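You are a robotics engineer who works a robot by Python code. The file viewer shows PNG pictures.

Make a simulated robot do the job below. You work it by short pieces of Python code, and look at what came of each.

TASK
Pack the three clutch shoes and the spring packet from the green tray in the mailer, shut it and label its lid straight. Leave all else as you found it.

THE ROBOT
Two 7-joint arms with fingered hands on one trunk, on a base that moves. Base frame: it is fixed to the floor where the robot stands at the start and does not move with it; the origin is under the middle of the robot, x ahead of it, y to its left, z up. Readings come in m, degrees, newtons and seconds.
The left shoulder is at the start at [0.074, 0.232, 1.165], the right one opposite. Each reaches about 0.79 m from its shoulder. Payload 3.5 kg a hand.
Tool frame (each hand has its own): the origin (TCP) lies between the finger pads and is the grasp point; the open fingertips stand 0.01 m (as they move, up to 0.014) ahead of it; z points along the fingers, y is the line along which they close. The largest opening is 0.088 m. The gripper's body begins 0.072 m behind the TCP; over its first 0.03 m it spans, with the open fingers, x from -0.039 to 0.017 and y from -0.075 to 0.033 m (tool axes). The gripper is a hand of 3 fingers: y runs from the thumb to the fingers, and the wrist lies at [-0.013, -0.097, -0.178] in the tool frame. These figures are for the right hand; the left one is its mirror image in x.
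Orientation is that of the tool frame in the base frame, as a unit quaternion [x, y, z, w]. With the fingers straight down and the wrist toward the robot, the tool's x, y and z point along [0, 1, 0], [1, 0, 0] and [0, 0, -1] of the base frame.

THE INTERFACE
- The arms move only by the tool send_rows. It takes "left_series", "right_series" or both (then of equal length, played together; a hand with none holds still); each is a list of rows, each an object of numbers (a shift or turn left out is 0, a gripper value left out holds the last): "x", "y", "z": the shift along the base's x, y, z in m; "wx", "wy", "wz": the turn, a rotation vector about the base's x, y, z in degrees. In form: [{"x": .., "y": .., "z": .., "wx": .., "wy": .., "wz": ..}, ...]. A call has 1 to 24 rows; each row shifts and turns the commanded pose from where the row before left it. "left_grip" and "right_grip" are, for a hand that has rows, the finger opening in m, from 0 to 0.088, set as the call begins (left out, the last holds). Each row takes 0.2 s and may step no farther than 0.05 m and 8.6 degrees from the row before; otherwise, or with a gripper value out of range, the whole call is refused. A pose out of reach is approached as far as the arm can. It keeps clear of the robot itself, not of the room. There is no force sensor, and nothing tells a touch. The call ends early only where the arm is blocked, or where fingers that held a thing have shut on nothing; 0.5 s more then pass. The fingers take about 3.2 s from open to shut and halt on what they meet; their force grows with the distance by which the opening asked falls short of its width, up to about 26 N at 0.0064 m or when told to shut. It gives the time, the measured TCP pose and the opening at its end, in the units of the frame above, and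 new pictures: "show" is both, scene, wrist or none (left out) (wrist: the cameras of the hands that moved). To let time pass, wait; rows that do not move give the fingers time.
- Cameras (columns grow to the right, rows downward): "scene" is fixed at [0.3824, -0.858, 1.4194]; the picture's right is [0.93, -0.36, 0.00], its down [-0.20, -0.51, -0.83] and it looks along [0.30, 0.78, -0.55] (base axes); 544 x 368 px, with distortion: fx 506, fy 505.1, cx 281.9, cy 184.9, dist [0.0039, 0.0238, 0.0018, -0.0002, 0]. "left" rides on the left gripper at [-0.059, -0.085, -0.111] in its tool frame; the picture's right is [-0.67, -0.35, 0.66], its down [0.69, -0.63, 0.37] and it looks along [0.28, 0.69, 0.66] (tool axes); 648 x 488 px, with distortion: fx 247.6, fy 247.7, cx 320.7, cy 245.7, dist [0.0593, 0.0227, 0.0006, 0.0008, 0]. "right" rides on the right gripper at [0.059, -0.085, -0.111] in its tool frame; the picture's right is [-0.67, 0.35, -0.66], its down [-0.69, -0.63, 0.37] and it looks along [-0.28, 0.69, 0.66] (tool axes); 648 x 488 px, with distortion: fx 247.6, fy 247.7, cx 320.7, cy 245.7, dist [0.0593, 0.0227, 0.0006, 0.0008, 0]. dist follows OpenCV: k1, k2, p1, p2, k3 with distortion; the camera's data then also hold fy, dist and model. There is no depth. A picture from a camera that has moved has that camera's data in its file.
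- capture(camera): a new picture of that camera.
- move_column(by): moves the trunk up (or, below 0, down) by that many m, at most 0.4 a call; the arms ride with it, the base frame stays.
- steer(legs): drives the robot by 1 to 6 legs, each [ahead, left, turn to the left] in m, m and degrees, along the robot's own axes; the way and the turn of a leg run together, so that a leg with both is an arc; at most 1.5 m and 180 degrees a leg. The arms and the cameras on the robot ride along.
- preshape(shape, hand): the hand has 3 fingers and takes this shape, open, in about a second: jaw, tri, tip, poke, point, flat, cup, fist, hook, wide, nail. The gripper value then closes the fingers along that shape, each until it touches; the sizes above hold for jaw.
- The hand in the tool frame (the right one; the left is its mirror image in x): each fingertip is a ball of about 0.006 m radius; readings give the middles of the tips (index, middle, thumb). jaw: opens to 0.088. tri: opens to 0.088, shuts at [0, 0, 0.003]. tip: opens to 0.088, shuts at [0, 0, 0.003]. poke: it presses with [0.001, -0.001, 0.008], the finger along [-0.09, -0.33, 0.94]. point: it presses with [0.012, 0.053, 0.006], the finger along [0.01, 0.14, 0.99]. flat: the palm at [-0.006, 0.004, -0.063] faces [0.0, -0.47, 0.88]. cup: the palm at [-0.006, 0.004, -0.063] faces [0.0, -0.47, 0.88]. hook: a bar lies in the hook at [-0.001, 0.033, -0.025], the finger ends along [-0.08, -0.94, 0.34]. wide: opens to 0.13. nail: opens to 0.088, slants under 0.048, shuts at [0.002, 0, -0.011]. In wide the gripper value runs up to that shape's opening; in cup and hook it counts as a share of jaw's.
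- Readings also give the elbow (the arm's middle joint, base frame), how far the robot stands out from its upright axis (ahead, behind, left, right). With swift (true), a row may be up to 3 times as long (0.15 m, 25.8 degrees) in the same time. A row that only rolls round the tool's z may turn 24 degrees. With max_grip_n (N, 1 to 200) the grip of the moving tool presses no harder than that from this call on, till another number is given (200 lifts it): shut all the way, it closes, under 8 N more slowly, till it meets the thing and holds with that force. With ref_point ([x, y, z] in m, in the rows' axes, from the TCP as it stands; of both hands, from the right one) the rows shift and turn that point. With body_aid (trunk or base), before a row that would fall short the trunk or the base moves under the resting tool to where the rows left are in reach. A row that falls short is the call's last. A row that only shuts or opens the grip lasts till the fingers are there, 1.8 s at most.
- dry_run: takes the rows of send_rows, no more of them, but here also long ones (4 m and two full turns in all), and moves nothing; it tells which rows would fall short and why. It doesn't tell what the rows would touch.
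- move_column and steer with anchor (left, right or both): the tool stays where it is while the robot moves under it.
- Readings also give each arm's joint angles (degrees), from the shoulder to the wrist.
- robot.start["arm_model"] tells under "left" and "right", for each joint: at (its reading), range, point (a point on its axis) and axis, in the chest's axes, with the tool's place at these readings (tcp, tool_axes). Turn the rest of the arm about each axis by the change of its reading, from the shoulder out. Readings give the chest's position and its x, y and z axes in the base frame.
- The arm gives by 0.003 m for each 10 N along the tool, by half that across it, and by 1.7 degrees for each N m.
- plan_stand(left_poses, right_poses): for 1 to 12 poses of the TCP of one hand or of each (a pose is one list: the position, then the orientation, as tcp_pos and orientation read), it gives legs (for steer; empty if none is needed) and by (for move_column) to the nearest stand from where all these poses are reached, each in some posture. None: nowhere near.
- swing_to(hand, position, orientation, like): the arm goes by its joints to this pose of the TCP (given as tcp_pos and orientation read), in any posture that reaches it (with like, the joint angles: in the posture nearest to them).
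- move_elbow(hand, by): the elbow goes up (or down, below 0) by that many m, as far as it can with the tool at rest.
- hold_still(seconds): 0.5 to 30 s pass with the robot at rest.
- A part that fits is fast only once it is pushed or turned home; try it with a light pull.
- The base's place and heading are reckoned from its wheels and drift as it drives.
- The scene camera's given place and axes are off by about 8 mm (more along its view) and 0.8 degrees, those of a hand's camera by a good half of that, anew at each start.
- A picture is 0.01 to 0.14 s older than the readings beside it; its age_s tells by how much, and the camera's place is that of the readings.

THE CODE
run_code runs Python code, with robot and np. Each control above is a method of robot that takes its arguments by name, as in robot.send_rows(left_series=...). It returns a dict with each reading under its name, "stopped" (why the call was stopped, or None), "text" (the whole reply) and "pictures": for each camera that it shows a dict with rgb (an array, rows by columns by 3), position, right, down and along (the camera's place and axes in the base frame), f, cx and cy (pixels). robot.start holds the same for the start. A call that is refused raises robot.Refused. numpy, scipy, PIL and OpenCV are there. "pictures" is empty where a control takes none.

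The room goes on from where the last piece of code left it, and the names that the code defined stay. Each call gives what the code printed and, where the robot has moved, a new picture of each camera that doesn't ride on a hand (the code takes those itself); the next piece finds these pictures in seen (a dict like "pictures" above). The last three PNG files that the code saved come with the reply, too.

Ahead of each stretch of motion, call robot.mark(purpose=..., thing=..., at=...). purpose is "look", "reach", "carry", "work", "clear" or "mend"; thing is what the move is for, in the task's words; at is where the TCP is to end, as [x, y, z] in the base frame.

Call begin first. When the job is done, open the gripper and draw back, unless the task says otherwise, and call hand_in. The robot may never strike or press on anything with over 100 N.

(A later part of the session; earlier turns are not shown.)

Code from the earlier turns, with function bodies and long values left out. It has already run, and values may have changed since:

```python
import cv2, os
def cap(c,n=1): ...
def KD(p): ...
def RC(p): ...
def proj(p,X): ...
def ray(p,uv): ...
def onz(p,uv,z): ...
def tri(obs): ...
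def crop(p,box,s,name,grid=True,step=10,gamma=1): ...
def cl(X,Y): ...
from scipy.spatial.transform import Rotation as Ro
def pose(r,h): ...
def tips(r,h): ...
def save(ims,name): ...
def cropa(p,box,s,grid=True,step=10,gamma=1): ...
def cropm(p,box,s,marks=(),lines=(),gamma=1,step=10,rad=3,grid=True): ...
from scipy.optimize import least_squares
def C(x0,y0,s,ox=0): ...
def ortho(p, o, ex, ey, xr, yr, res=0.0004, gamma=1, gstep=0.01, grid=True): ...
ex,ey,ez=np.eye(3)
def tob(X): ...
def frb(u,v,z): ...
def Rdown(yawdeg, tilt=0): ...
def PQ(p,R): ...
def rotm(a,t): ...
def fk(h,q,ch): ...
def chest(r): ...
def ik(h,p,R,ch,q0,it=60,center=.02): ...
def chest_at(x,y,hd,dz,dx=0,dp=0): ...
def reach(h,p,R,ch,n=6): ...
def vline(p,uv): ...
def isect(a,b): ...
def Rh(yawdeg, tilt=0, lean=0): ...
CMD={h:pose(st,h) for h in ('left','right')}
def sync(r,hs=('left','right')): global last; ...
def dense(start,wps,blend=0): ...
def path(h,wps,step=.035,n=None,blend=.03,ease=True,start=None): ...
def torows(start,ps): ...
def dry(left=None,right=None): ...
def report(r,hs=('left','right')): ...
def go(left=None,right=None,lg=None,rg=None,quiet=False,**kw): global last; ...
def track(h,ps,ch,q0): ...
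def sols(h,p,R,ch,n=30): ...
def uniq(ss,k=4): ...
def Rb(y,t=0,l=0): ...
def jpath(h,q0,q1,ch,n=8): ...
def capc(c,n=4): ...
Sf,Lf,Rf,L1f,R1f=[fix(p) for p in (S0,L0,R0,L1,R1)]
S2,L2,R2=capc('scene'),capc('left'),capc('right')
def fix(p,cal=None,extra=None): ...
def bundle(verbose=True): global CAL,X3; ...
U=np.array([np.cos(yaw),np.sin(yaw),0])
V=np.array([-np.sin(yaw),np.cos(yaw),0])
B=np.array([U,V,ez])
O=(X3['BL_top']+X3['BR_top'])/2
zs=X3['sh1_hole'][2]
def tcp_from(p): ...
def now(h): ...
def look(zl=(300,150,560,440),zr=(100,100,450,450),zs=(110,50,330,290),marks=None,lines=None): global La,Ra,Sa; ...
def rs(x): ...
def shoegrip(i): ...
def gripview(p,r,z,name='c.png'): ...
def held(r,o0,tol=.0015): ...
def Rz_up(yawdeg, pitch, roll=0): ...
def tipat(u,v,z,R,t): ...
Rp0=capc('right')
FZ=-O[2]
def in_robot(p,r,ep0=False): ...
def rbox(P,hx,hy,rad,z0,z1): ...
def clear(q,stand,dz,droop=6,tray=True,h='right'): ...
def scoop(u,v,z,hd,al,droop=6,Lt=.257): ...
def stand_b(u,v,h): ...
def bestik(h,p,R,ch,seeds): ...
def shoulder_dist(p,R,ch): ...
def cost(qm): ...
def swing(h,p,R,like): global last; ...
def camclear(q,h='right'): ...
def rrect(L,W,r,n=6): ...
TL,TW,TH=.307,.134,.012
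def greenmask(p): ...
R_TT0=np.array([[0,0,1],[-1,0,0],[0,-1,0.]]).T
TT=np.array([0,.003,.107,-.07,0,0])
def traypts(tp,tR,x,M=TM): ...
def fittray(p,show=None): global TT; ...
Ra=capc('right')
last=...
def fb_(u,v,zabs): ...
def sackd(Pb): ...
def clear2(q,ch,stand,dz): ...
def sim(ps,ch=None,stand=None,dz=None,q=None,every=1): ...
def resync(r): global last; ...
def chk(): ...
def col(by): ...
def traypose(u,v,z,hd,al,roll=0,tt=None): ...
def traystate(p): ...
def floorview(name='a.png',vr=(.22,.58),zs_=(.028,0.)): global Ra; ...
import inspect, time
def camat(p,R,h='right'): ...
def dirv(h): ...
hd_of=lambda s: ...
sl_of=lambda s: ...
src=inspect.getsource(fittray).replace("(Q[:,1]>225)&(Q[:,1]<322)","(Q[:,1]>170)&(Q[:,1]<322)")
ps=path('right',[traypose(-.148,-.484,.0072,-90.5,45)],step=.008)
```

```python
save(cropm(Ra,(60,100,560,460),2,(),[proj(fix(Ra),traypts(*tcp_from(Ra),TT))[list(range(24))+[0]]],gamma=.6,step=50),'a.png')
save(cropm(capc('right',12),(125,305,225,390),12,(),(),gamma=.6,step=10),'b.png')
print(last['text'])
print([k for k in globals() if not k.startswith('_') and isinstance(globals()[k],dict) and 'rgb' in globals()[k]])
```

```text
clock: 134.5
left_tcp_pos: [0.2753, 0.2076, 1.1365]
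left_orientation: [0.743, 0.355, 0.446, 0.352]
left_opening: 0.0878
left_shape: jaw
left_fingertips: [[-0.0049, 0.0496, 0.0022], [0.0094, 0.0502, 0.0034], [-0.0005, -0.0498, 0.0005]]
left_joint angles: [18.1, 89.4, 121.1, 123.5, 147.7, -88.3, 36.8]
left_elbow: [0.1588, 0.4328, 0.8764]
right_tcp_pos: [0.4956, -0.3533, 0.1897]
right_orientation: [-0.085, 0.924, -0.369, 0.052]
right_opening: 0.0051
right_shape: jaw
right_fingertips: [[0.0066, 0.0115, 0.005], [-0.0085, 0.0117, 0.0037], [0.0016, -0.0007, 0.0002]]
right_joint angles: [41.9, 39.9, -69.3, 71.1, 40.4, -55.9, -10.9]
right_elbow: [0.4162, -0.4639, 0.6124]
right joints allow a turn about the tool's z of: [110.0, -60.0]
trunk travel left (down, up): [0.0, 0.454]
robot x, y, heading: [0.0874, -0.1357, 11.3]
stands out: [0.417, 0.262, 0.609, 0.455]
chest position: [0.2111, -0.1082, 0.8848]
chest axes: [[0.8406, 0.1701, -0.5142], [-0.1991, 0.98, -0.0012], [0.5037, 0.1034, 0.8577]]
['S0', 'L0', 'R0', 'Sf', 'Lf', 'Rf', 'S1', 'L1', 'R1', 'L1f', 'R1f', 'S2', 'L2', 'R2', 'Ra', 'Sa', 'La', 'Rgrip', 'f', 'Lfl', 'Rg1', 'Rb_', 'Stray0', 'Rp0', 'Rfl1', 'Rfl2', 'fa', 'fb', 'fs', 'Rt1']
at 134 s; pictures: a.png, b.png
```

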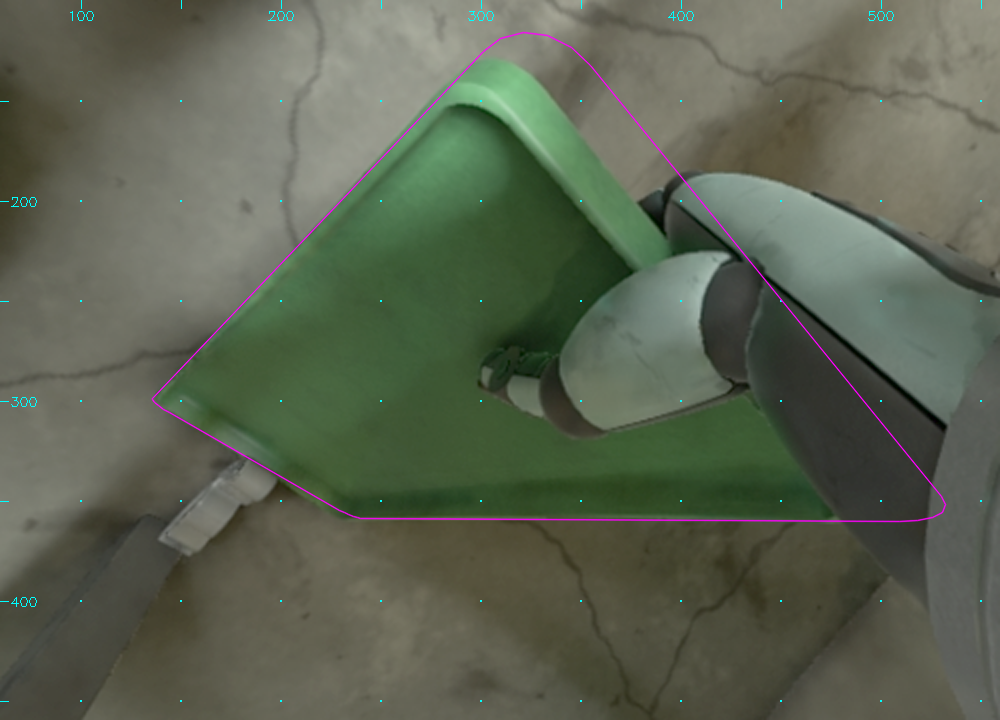

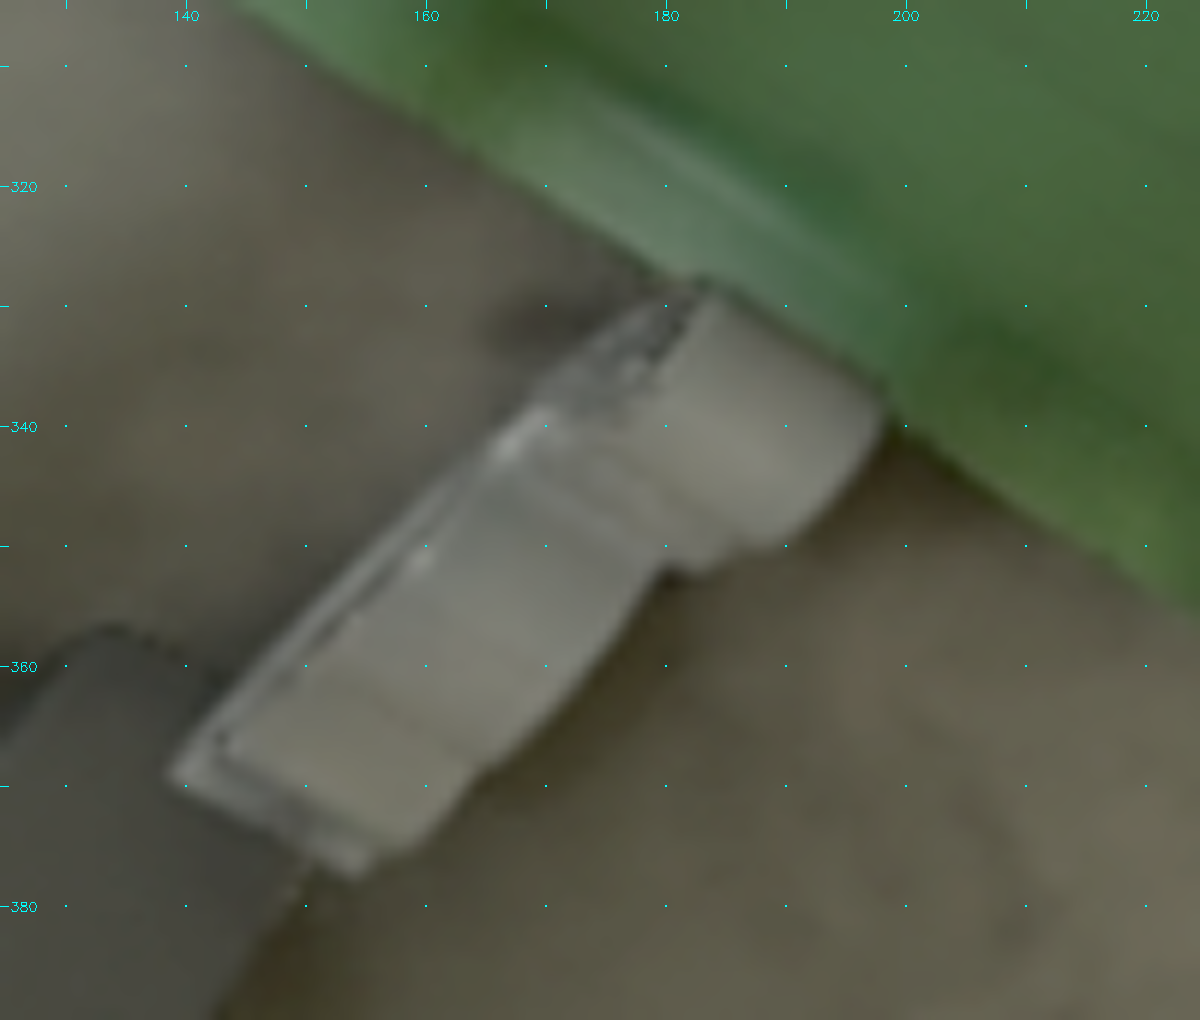

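```python
def fittray(p,show=None):
    global TT
    m=greenmask(p);cn=max(cv2.findContours(m,cv2.RETR_EXTERNAL,cv2.CHAIN_APPROX_NONE)[0],key=len).reshape(-1,2)
    hull=cv2.convexHull(cn);keep=np.array([abs(cv2.pointPolygonTest(hull,(float(a),float(b)),True))<3.5 for a,b in cn]);Q=(cn[keep][::4]+.5)/2-.5
    Q=Q[~((Q[:,0]>372)&(Q[:,1]>170)&(Q[:,1]<335))&~(Q[:,0]>455)]
    f=fix(p);tp,tR=tcp_from(p)
    def rs(x):
        uv=proj(f,traypts(tp,tR,x));H=uv[cv2.convexHull(uv.astype(np.float32),returnPoints=False).ravel()]
        E=np.roll(H,-1,0)-H;N=np.c_[E[:,1],-E[:,0]];N/=np.linalg.norm(N,axis=1)[:,None]+1e-9
        if ((H.mean(0)-H[0])@N[0])>0:N=-N
        return (Q@N.T-(H*N).sum(1)).max(1)
    s_=least_squares(rs,TT,loss='soft_l1',x_scale=[.001]*3+[.01]*3,diff_step=None);TT=s_.x
    Rm_=Ro.from_rotvec(TT[3:]).as_matrix()@R_TT0
    print('tray in tool: near end',((TT[:3]-Rm_[:,0]*TL/2)*1000).round(1),'tip',((TT[:3]+Rm_[:,0]*TL/2)*1000).round(1),'rot deg',np.degrees(TT[3:]).round(2),'rms',np.sqrt((s_.fun**2).mean()).round(2))
    if show: save(cropm(p,(100,100,520,420),3,Q,[proj(f,traypts(tp,tR,TT))[list(range(24))+[0]]],gamma=.7,step=20,rad=1),show)
    return TT
Rjam=capc('right',12);fittray(Rjam,'a.png');traystate(Rjam)
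print(tob(fix(Rjam)['position'])-[0,0,FZ])
ims=[ortho(fix(p),O+ez*(zs-O[2]),-V,U,(.34,.51),(-.02,.32),.0004,gamma=.7) for p in (R1f,R2,Rp0)]
save(np.hstack(ims),'b.png')
```

```text
tray in tool: near end [ -3.   -0.4 -71.4] tip [  4.6  17.5 235. ] rot deg [-3.37  1.33 -3.08] rms 0.93
tip [-147.5 -447.1    9.7] corner z [ 8.8 10.7] heading -88.8 slant 49.7
[-0.20809129 -0.28408754  0.32976595]
at 134 s; pictures: a.png, b.png
```

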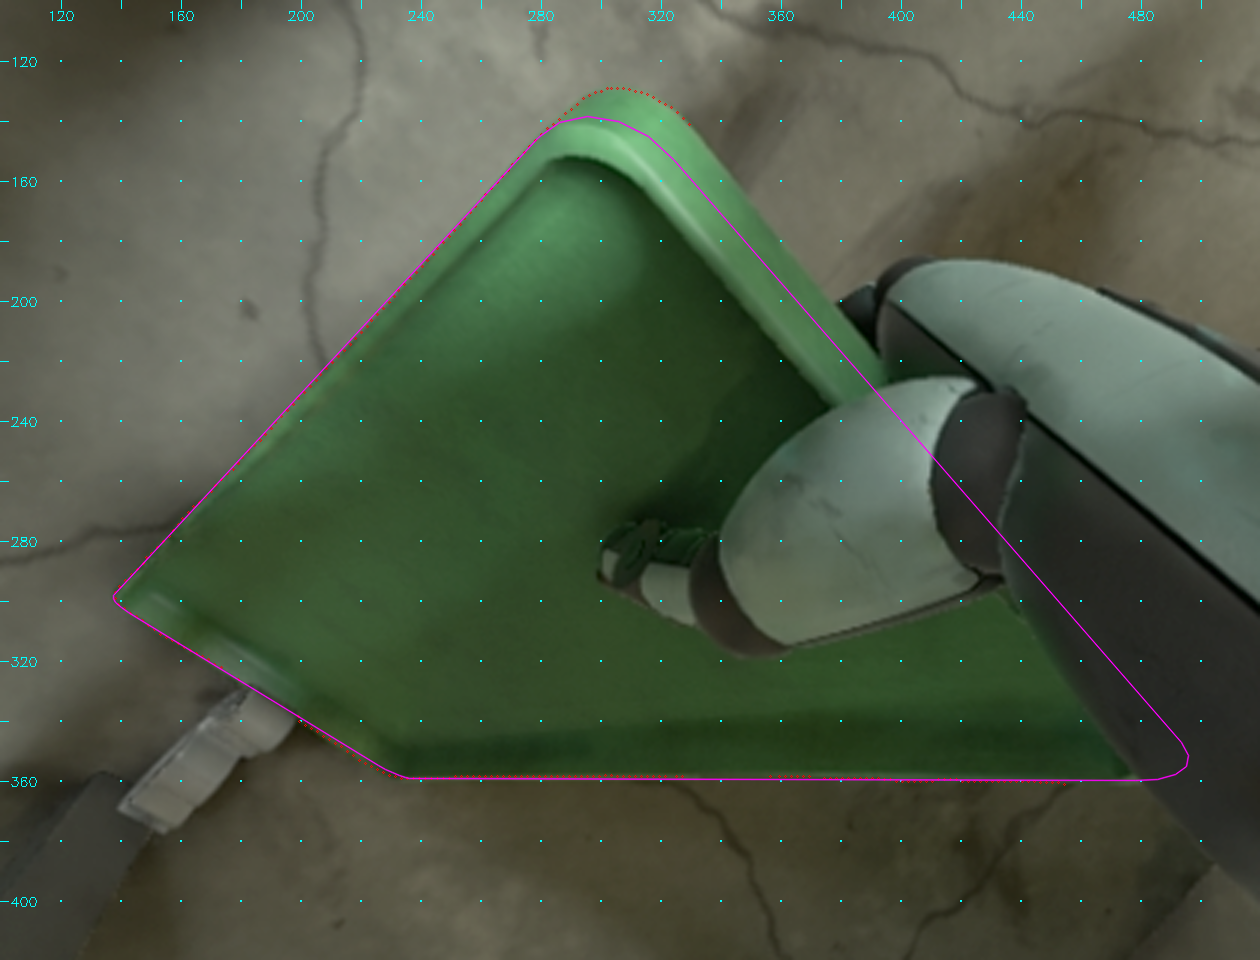

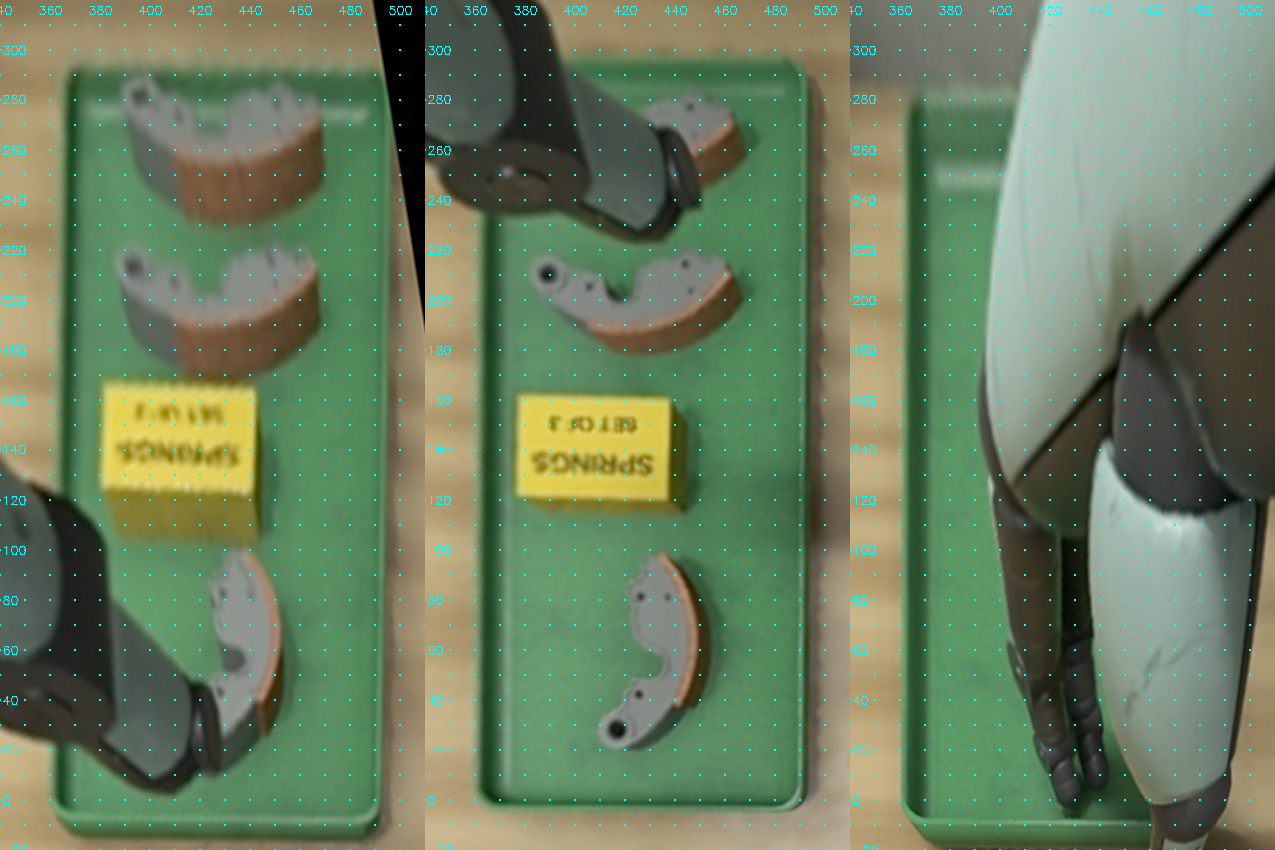

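```python
save(ortho(fix(R2),O+ez*(zs-O[2]),-V,U,(.40,.46),(.01,.11),.0001,gamma=.7),'a.png')
```

```text
at 134 s; pictures: a.png
```

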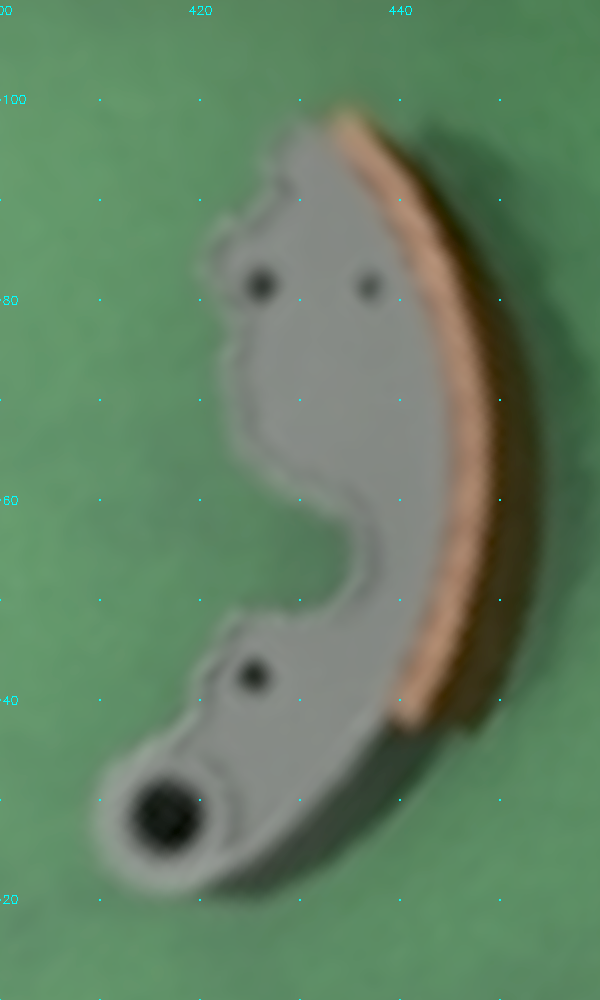

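```python
OL=np.array([(420,21.3),(425,23.8),(430,27.8),(435,33.3),(438.8,38.2),(441.8,36.6),(445,44),(447.7,53),(448.9,63),(448,74),(445.5,83),(441.5,91.5),(435.5,99.5),(433,97.5),(429.5,98),(426.3,94),(426.5,91),(424,88.3),(422,88.3),(420,83),(422.5,78),(422,70),(423.5,64),(428,60),(434,57),(435,53),(432,49.5),(423,49),(419,42),(418,37.5),(412,34.5),(409.5,31.5),(409,28),(409.5,25.2),(411,23),(413.3,21.2),(416,20.5)])
OL=np.c_[OL[:,1]-63,448.9-OL[:,0]]/1000   # forward, up
x,y=OL.T;cr=x*np.roll(y,-1)-np.roll(x,-1)*y;Ar=cr.sum()/2;COM=np.array([((x+np.roll(x,-1))*cr).sum(),((y+np.roll(y,-1))*cr).sum()])/(6*Ar)
print('area cm2',abs(Ar)*1e4,'COM',COM)
def side(rock,sfar=None):
    a=np.radians(rock);Rm=np.array([[np.cos(a),np.sin(a)],[-np.sin(a),np.cos(a)]])
    P=OL@Rm.T;c=Rm@COM;d=np.array([0 if sfar is None else sfar-P[:,0].max(),-P[:,1].min()]);return P+d,c+d
def shoe3(u,sfar,hd,rock,dz=0):
    P,c=side(rock,0);d=dirv(hd);nrm=np.array([-d[1],d[0]]);out=[]
    for w in (-.0095,.0095):
        Q=np.array([u,-sfar])+P[:,:1]*d+w*nrm
        out.append(np.array([fb_(a,b,z+dz) for (a,b),z in zip(Q,P[:,1])]))
    return out
f=fix(Rjam)
def rs(x):
    A,Bb=shoe3(*x);a=proj(f,A);b=proj(f,Bb);n_=np.array([10.5,-15.5]);n_/=np.linalg.norm(n_)
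    return np.r_[a[12]-[138.5,369],b[12]-[154,377.8],(a@n_).max()-np.array([183,327.5])@n_,b[:,0].max()-198.6]
s_=least_squares(rs,[-.145,.52,-90,15],x_scale=[.001,.001,1,1]);print(s_.x,s_.fun.round(1))
A,Bb=shoe3(*s_.x)
save(cropm(Rjam,(125,305,225,390),10,(),[proj(f,np.vstack([A,A[:1]])),proj(f,np.vstack([Bb,Bb[:1]]))],gamma=.6,step=10),'a.png')
print('leg corner',tob(onz(f,(133,356.5),0)))
def sideplot(P,c,p,name):
    im=np.full((500,1000,3),255,np.uint8);T=lambda q:(int((q[0]-.41)*8000),int(480-q[1]*8000))
    cv2.polylines(im,[np.array([T(q) for q in P])],True,(0,0,0),1);cv2.circle(im,T(c),3,(255,0,0),-1)
    cv2.line(im,T((.41,0)),T((.55,0)),(0,0,255),1)
    tp,tR=tcp_from(p);Q=traypts(tp,tR,TT,np.array([[0,0,0],[TL/2-.002,0,0],[TL/2,0,TH],[0,0,TH]]));Qb=(Q-O)@B.T
    cv2.polylines(im,[np.array([T((-a[1],b[2])) for a,b in zip(Qb,Q)])],False,(0,160,0),1)
    for s in np.arange(.41,.54,.01): cv2.putText(im,str(int(round(s*1000))),(T((s,0))[0]-10,497),0,.4,(0,0,0))
    save(im,name)
sideplot(*side(s_.x[3],s_.x[1]),Rjam,'b.png')
```

```text
area cm2 15.991399999999997 COM [-0.00369324  0.01681535]
[ -0.14323814   0.52562508 -89.91354332   4.58361729] [ 0.5  0.5 -0.5 -0.5  0.   0. ]
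leg corner [-0.16720776 -0.52391623 -0.80427821]
at 134 s; pictures: a.png, b.png
```

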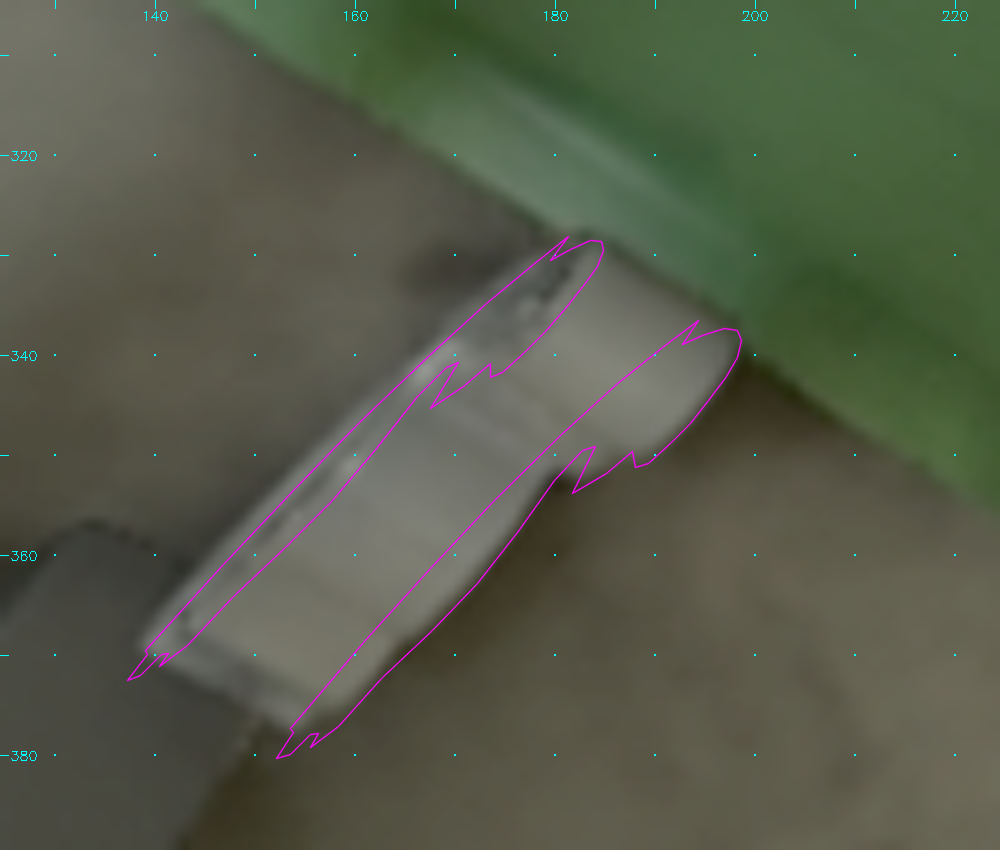

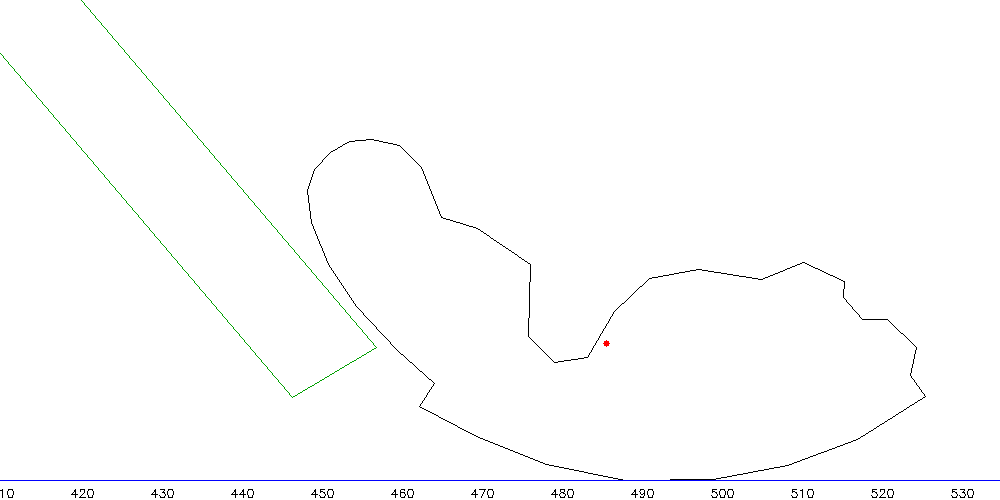

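```python
def ttfrom(near,rotdeg):
    rv=np.radians(rotdeg);Rm_=Ro.from_rotvec(rv).as_matrix()@R_TT0
    return np.r_[np.array(near)+Rm_[:,0]*TL/2,rv]
TTu=ttfrom([-.003,-.0005,-.0714],[-.5,1.3,-1.5])
ps=path('right',[traypose(-.146,-.452,.0095,-90,44,tt=TTu),traypose(-.146,-.455,.011,-90,37,tt=TTu)],step=.008,blend=.01)
sim(ps,every=3);d=dry(None,ps)
assert d['text'].startswith('every row')
robot.mark(purpose='mend',thing='fallen clutch shoe',at=[float(x) for x in ps[-1][0]])
r=go(None,ps)
Rj2=capc('right',12);fittray(Rj2,'a.png');traystate(Rj2);print(last['right_fingertips'])
save(cropm(Rj2,(115,295,235,400),10,(),(),gamma=.6,step=10),'b.png')
```

```text
0 [-0.15 -0.3   0.19] [ 43.  38. -69.  67.  40. -56. -11.] 0.0 {'base': 0.109, 'bel': 0.16, 'tab': 0.049, 'apr': 0.068, 'leg': 0.057, 'sack': 0.048, 'floor': 0.007}
3 [-0.15 -0.28  0.17] [ 43.  32. -69.  60.  38. -56. -12.] 0.0 {'base': 0.098, 'bel': 0.147, 'tab': 0.049, 'apr': 0.069, 'leg': 0.069, 'sack': 0.05, 'floor': -0.004}
6 [-0.15 -0.27  0.16] [ 45.  25. -69.  50.  35. -58. -10.] 0.0 {'base': 0.09, 'bel': 0.122, 'tab': 0.049, 'apr': 0.07, 'leg': 0.067, 'sack': 0.05, 'floor': -0.004}
8 [-0.15 -0.27  0.15] [ 46.  21. -69.  44.  34. -57. -10.] 0.0 {'base': 0.085, 'bel': 0.109, 'tab': 0.049, 'apr': 0.07, 'leg': 0.066, 'sack': 0.05, 'floor': -0.004}
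every row is in reach
right fingertips at the last pose, as now bent (base frame): [[0.484, -0.322, 0.14], [0.499, -0.319, 0.141], [0.489, -0.325, 0.152]]
t 136.7 stopped None
right [ 0.4923 -0.3256  0.151 ] box [-148.9 -271.3 -653.3] err mm [-0.9 -3.  -0.6] deg [-0.   0.3 -0.2] open 0.0049 q [45.7, 22.2, -71.1, 46.8, 34.9, -58.6, -7.7] elbow [0.4078, -0.3734, 0.5813]
tray in tool: near end [ -4.1   0.2 -71.5] tip [  5.3   1.3 235.4] rot deg [-0.21  1.75 -0.8 ] rms 0.94
tip [-148.8 -456.1   10.9] corner z [11.1 10.8] heading -90.9 slant 36.8
[[0.0051, 0.0082, 0.0034], [-0.0087, 0.0075, 0.0019], [0.0012, -0.0037, 0.0015]]
at 137 s; pictures: scene, a.png, b.png
```

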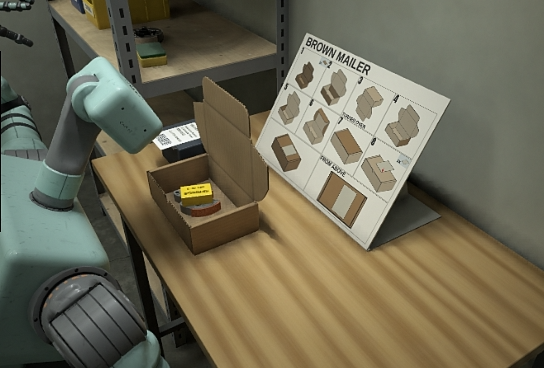

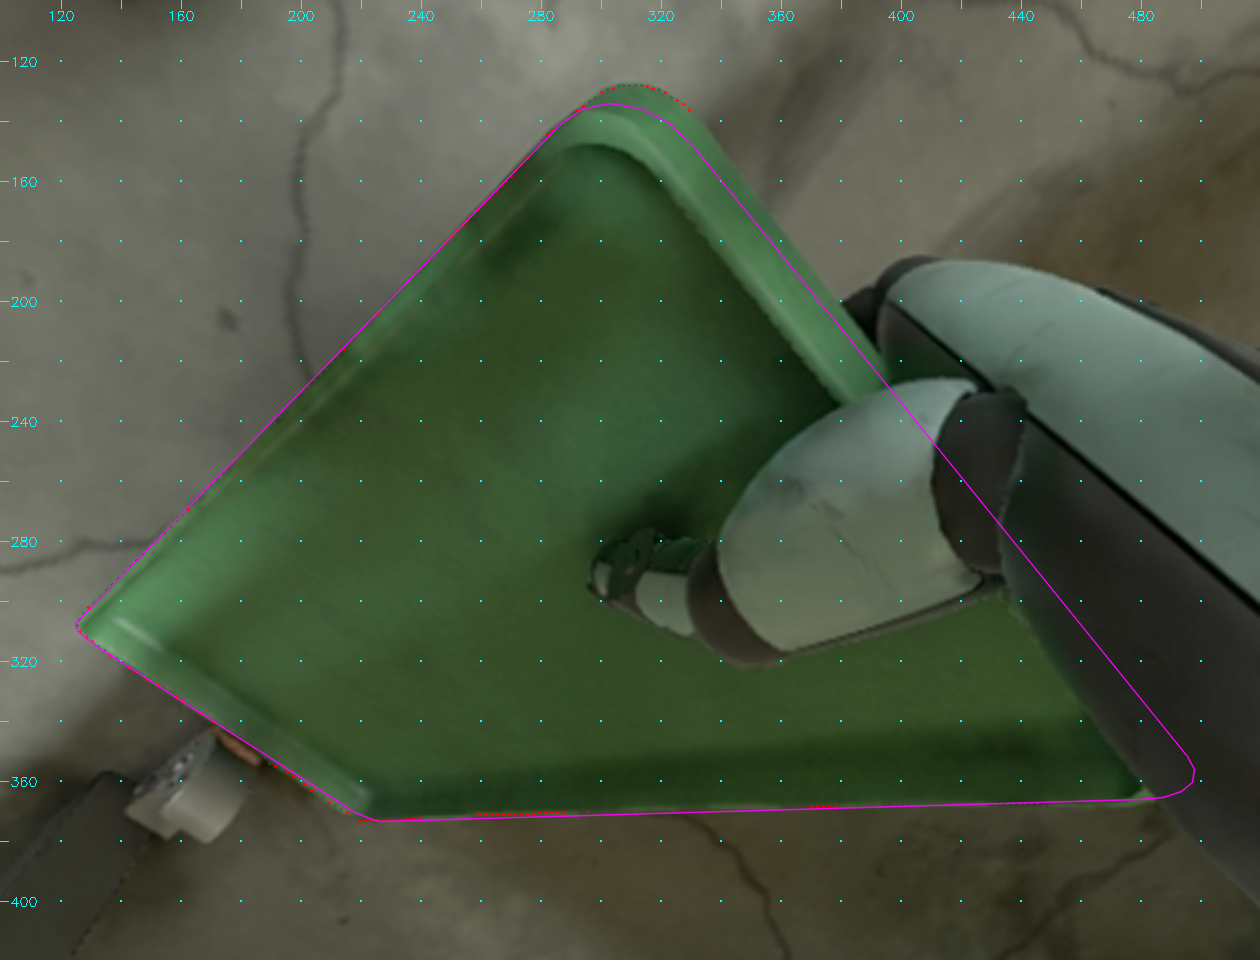

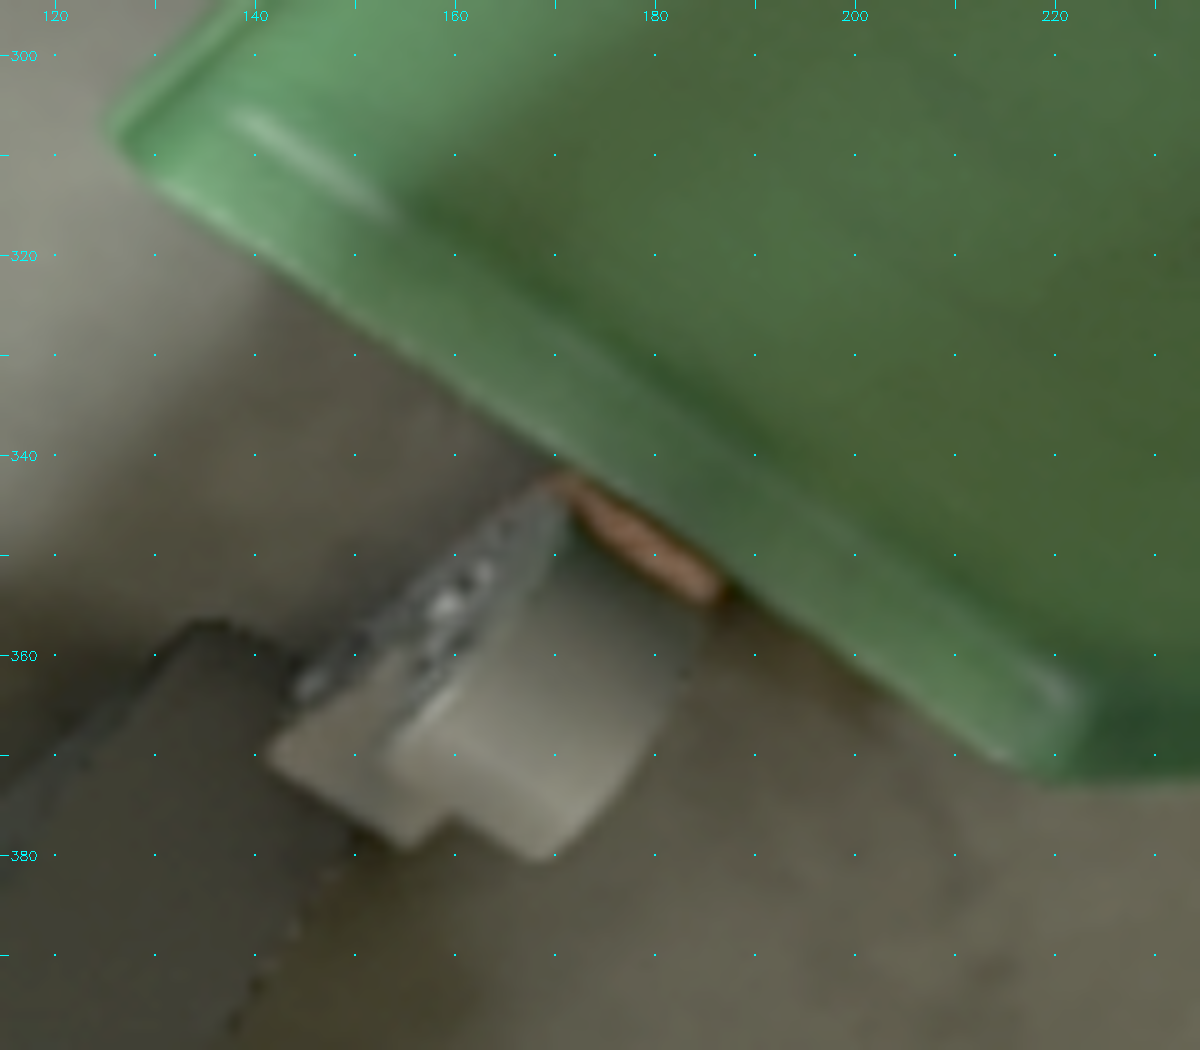

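```python
f=fix(Rj2);n_=np.array([10.5,-15.5]);n_/=np.linalg.norm(n_)
def rs(x):
    A,Bb=shoe3(*x);a=proj(f,A);b=proj(f,Bb)
    return np.r_[a[5]-[169.5,341.5],b[5]-[187,353],(b[29:]@n_).min()-np.array([168.5,380.5])@n_,(a[15:21]@n_).min()-np.array([141,370])@n_,b[29:,1].max()-380.5,x[4]*300,(x[1]-.524)*300]
s_=least_squares(rs,[-.143,.524,-90,35,0],x_scale=[.001,.001,1,1,.001]);print(s_.x,s_.fun.round(1))
A,Bb=shoe3(*s_.x)
save(cropm(Rj2,(115,295,235,400),9,(),[proj(f,np.vstack([A,A[:1]])),proj(f,np.vstack([Bb,Bb[:1]]))],gamma=.6,step=10),'a.png')
print('leg corner',tob(onz(f,(134.5,356.5),0)))
P,c=side(s_.x[3],s_.x[1]);sideplot(P+[0,s_.x[4]],c+[0,s_.x[4]],Rj2,'b.png')
```

```text
[-1.40477485e-01  5.21305199e-01 -8.61422705e+01  2.90973473e+01
 -2.68043246e-03] [ 1.5  1.4 -0.9 -2.  -0.7 -0.5 -0.3 -0.8 -0.8]
leg corner [-0.16717283 -0.5226102  -0.80427821]
at 137 s; pictures: a.png, b.png
```

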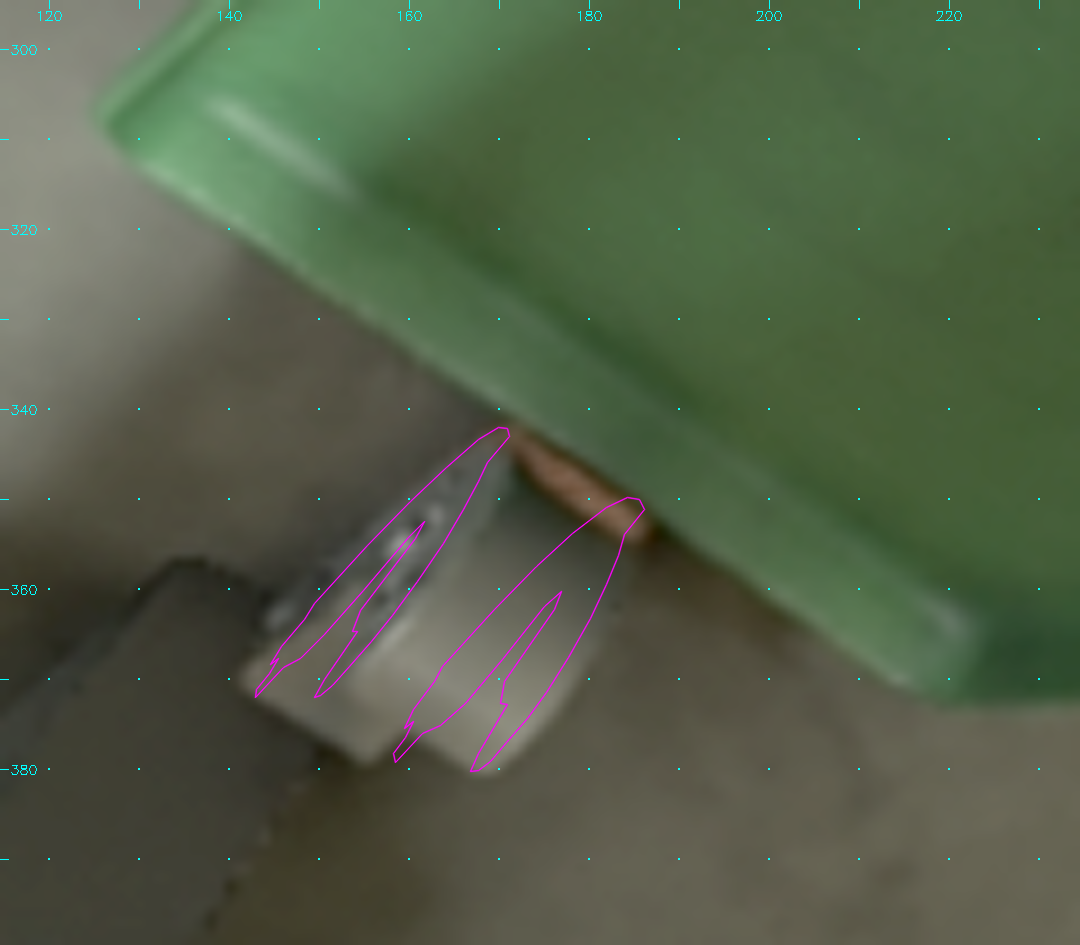

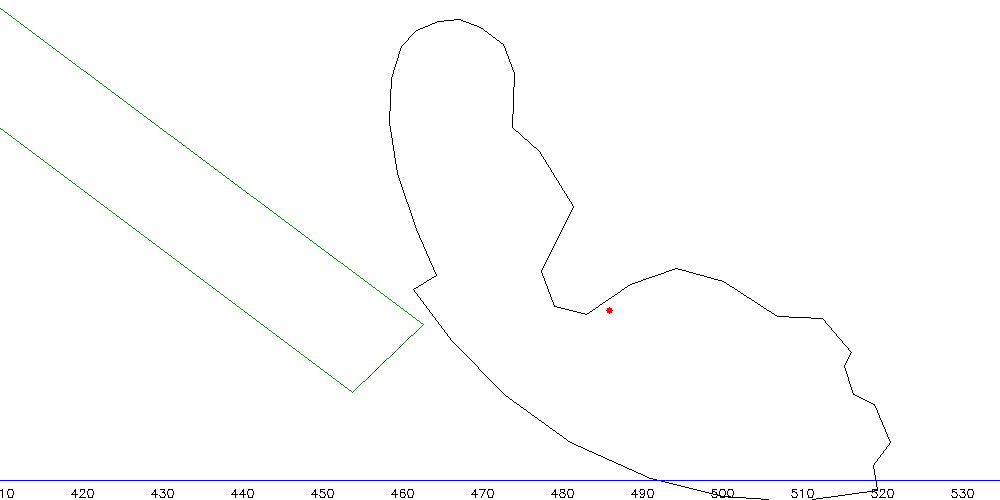

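```python
ps=path('right',[traypose(-.148,-.455,.001,-90.5,39),traypose(-.148,-.450,.001,-90.5,40)],n=5,blend=.003)
robot.mark(purpose='mend',thing='fallen clutch shoe',at=[float(x) for x in ps[-1][0]])
r=go(None,ps)
TTu=TT.copy()
Rj3=capc('right',12);fittray(Rj3);traystate(Rj3);print(last['right_fingertips'])
save(cropm(Rj3,(115,295,235,400),10,(),(),gamma=.6,step=10),'b.png')
```

```text
t 138.0 stopped None
right [ 0.4898 -0.3285  0.1505] box [-151.9 -273.7 -653.8] err mm [-3.1 -2.9 -0.9] deg [-0.6  0.1 -0. ] open 0.0032 q [45.0, 24.8, -70.9, 49.9, 36.0, -56.4, -10.0] elbow [0.4093, -0.388, 0.5841]
tray in tool: near end [ -3.7   2.  -71.1] tip [  4.6  -7.9 235.6] rot deg [ 1.83  1.57 -1.96] rms 1.0
tip [-150.1 -458.3    9.4] corner z [ 8.3 10.5] heading -89.7 slant 37.4
[[0.0058, 0.0069, 0.003], [-0.0087, 0.0075, 0.0019], [0.0009, -0.0052, 0.0031]]
at 138 s; pictures: scene, b.png
```

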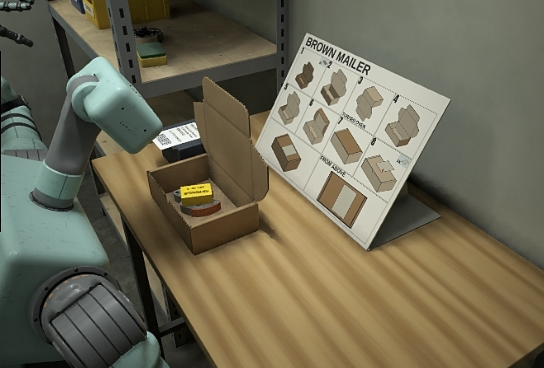

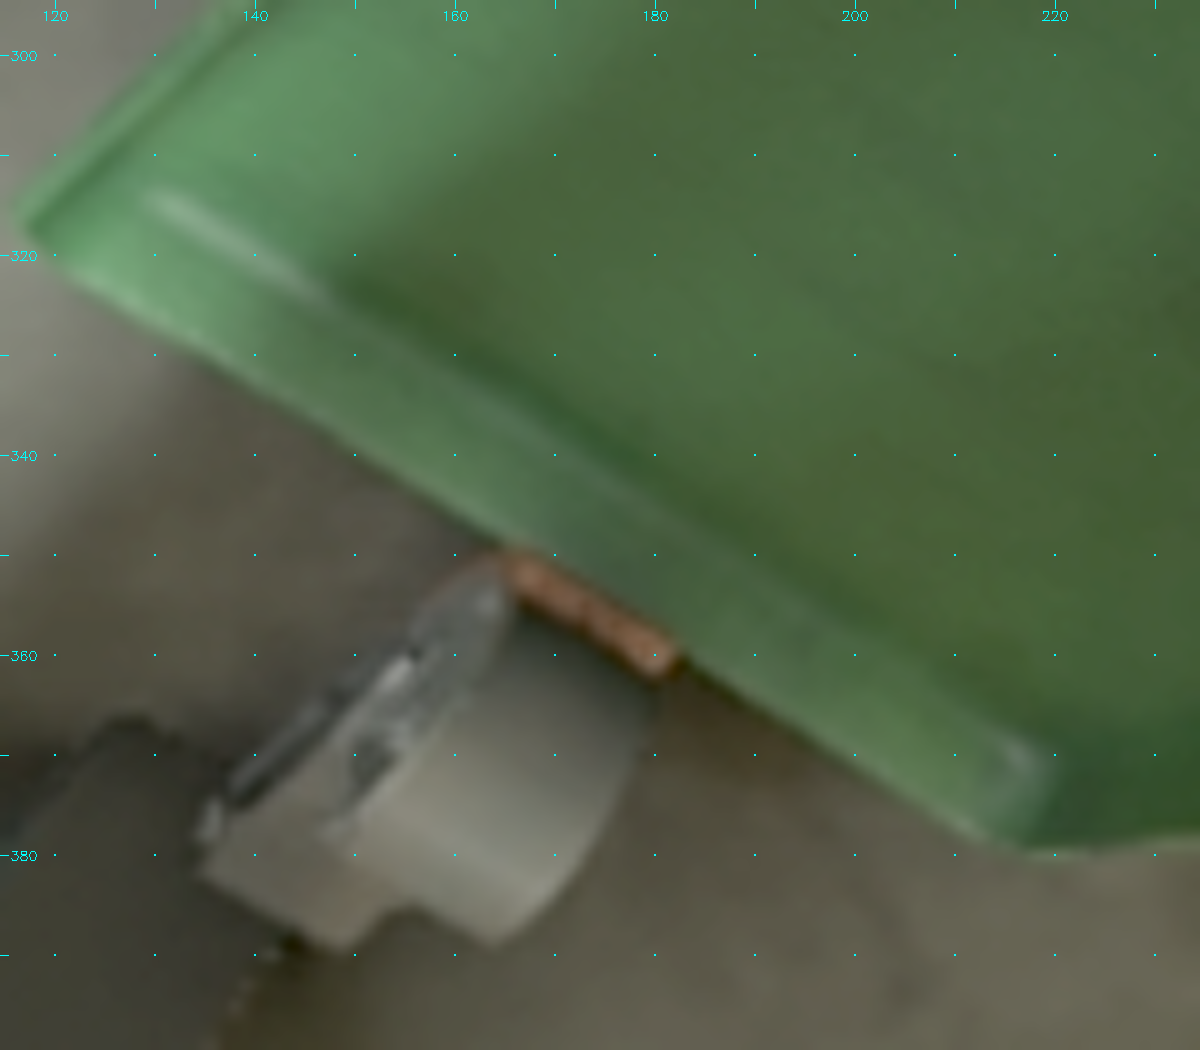

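```python
def shiftR(du,dv,dz,n=None,step=.006):
    p,R=CMD['right'];return path('right',[(p+U*du+V*dv+ez*dz,R)],n=n,step=step)
ps=shiftR(0,.012,.002,n=4)
robot.mark(purpose='mend',thing='fallen clutch shoe',at=[float(x) for x in ps[-1][0]])
r=go(None,ps)
Rj4=capc('right',12);fittray(Rj4);traystate(Rj4);print(last['right_fingertips'])
save(cropm(Rj4,(105,295,235,400),9,(),(),gamma=.6,step=10),'b.png')
```

```text
t 139.1 stopped None
right [ 0.4875 -0.3151  0.153 ] box [-151.5 -260.1 -651.3] err mm [-3.  -1.3 -0.4] deg [-0.4  0.2 -0.1] open 0.0031 q [45.2, 23.7, -70.6, 50.3, 35.9, -58.0, -8.9] elbow [0.4072, -0.3839, 0.5826]
tray in tool: near end [ -3.7   1.5 -71.5] tip [  4.8  -5.7 235.3] rot deg [ 1.3   1.62 -2.09] rms 0.98
tip [-150.3 -443.4    9.2] corner z [ 7.8 10.5] heading -89.6 slant 38.1
[[0.0058, 0.0069, 0.003], [-0.0087, 0.0075, 0.0019], [0.0009, -0.0052, 0.0031]]
at 139 s; pictures: scene, b.png
```

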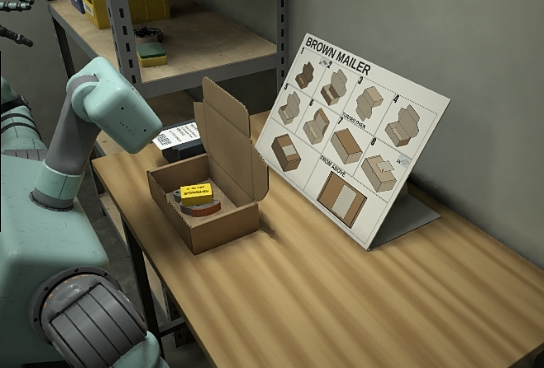

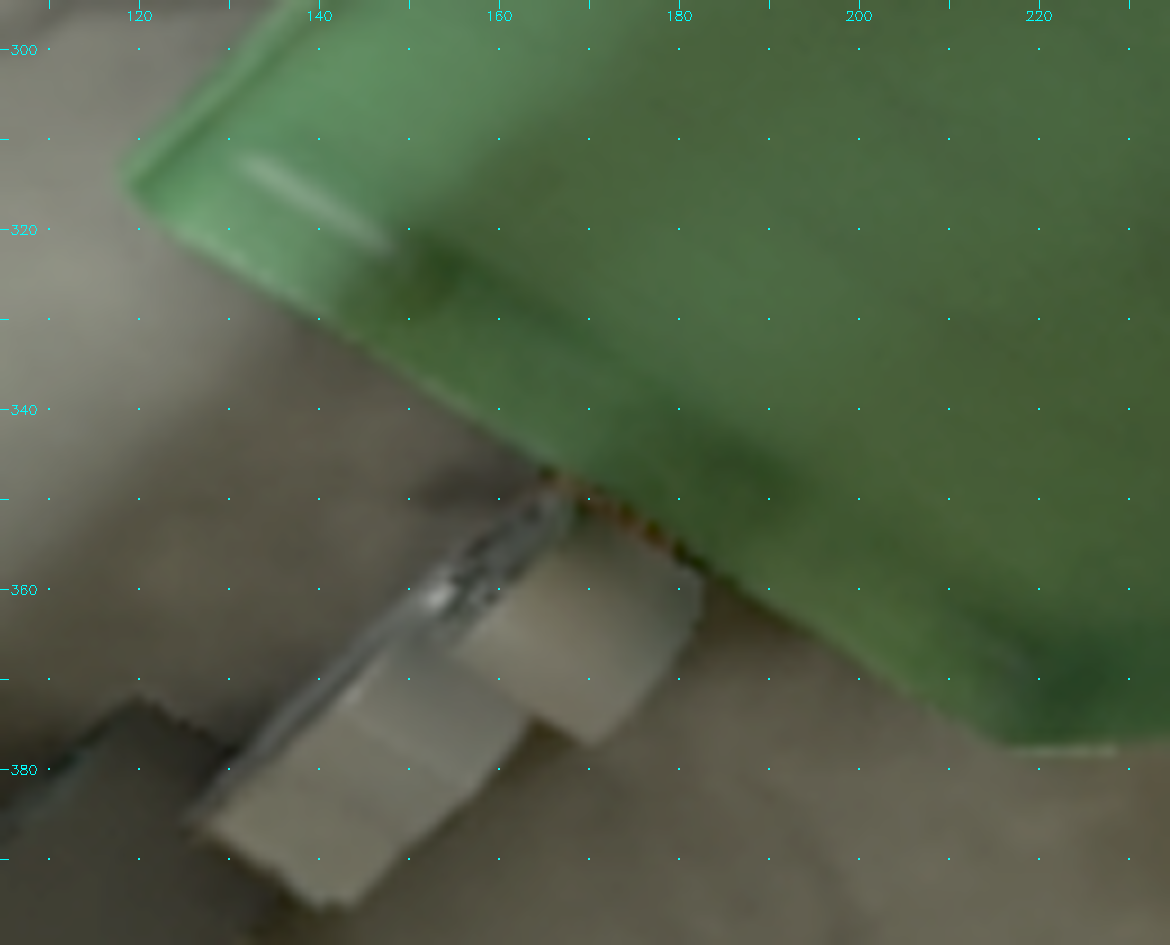

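```python
f=fix(Rj4)
def rs(x):
    A,Bb=shoe3(x[0],x[1],-90,x[2]);a=proj(f,A);b=proj(f,Bb)
    return np.r_[(b[29:]@n_).min()-np.array([170,377.5])@n_,(a[12:21]@n_).min()-np.array([126,386])@n_,b[29:,1].max()-377.5,b[:4,0].max()-182.8]
s_=least_squares(rs,[-.143,.524,12],x_scale=[.001,.001,1]);print(s_.x,s_.fun.round(1))
A,Bb=shoe3(s_.x[0],s_.x[1],-90,s_.x[2])
save(cropm(Rj4,(105,295,235,400),8,(),[proj(f,np.vstack([A,A[:1]])),proj(f,np.vstack([Bb,Bb[:1]]))],gamma=.6,step=10),'a.png')
print('leg corner',tob(onz(f,(119.5,372),0)),tob(f['position'])-[0,0,FZ])
P,c=side(s_.x[2],s_.x[1]);sideplot(P,c,Rj4,'b.png')
```

```text
[-0.144406    0.51736989 10.88295046] [ 0.  0.  0. -0.]
leg corner [-0.16805432 -0.52152796 -0.80427821] [-0.20807652 -0.22900521  0.29032309]
at 139 s; pictures: a.png, b.png
```

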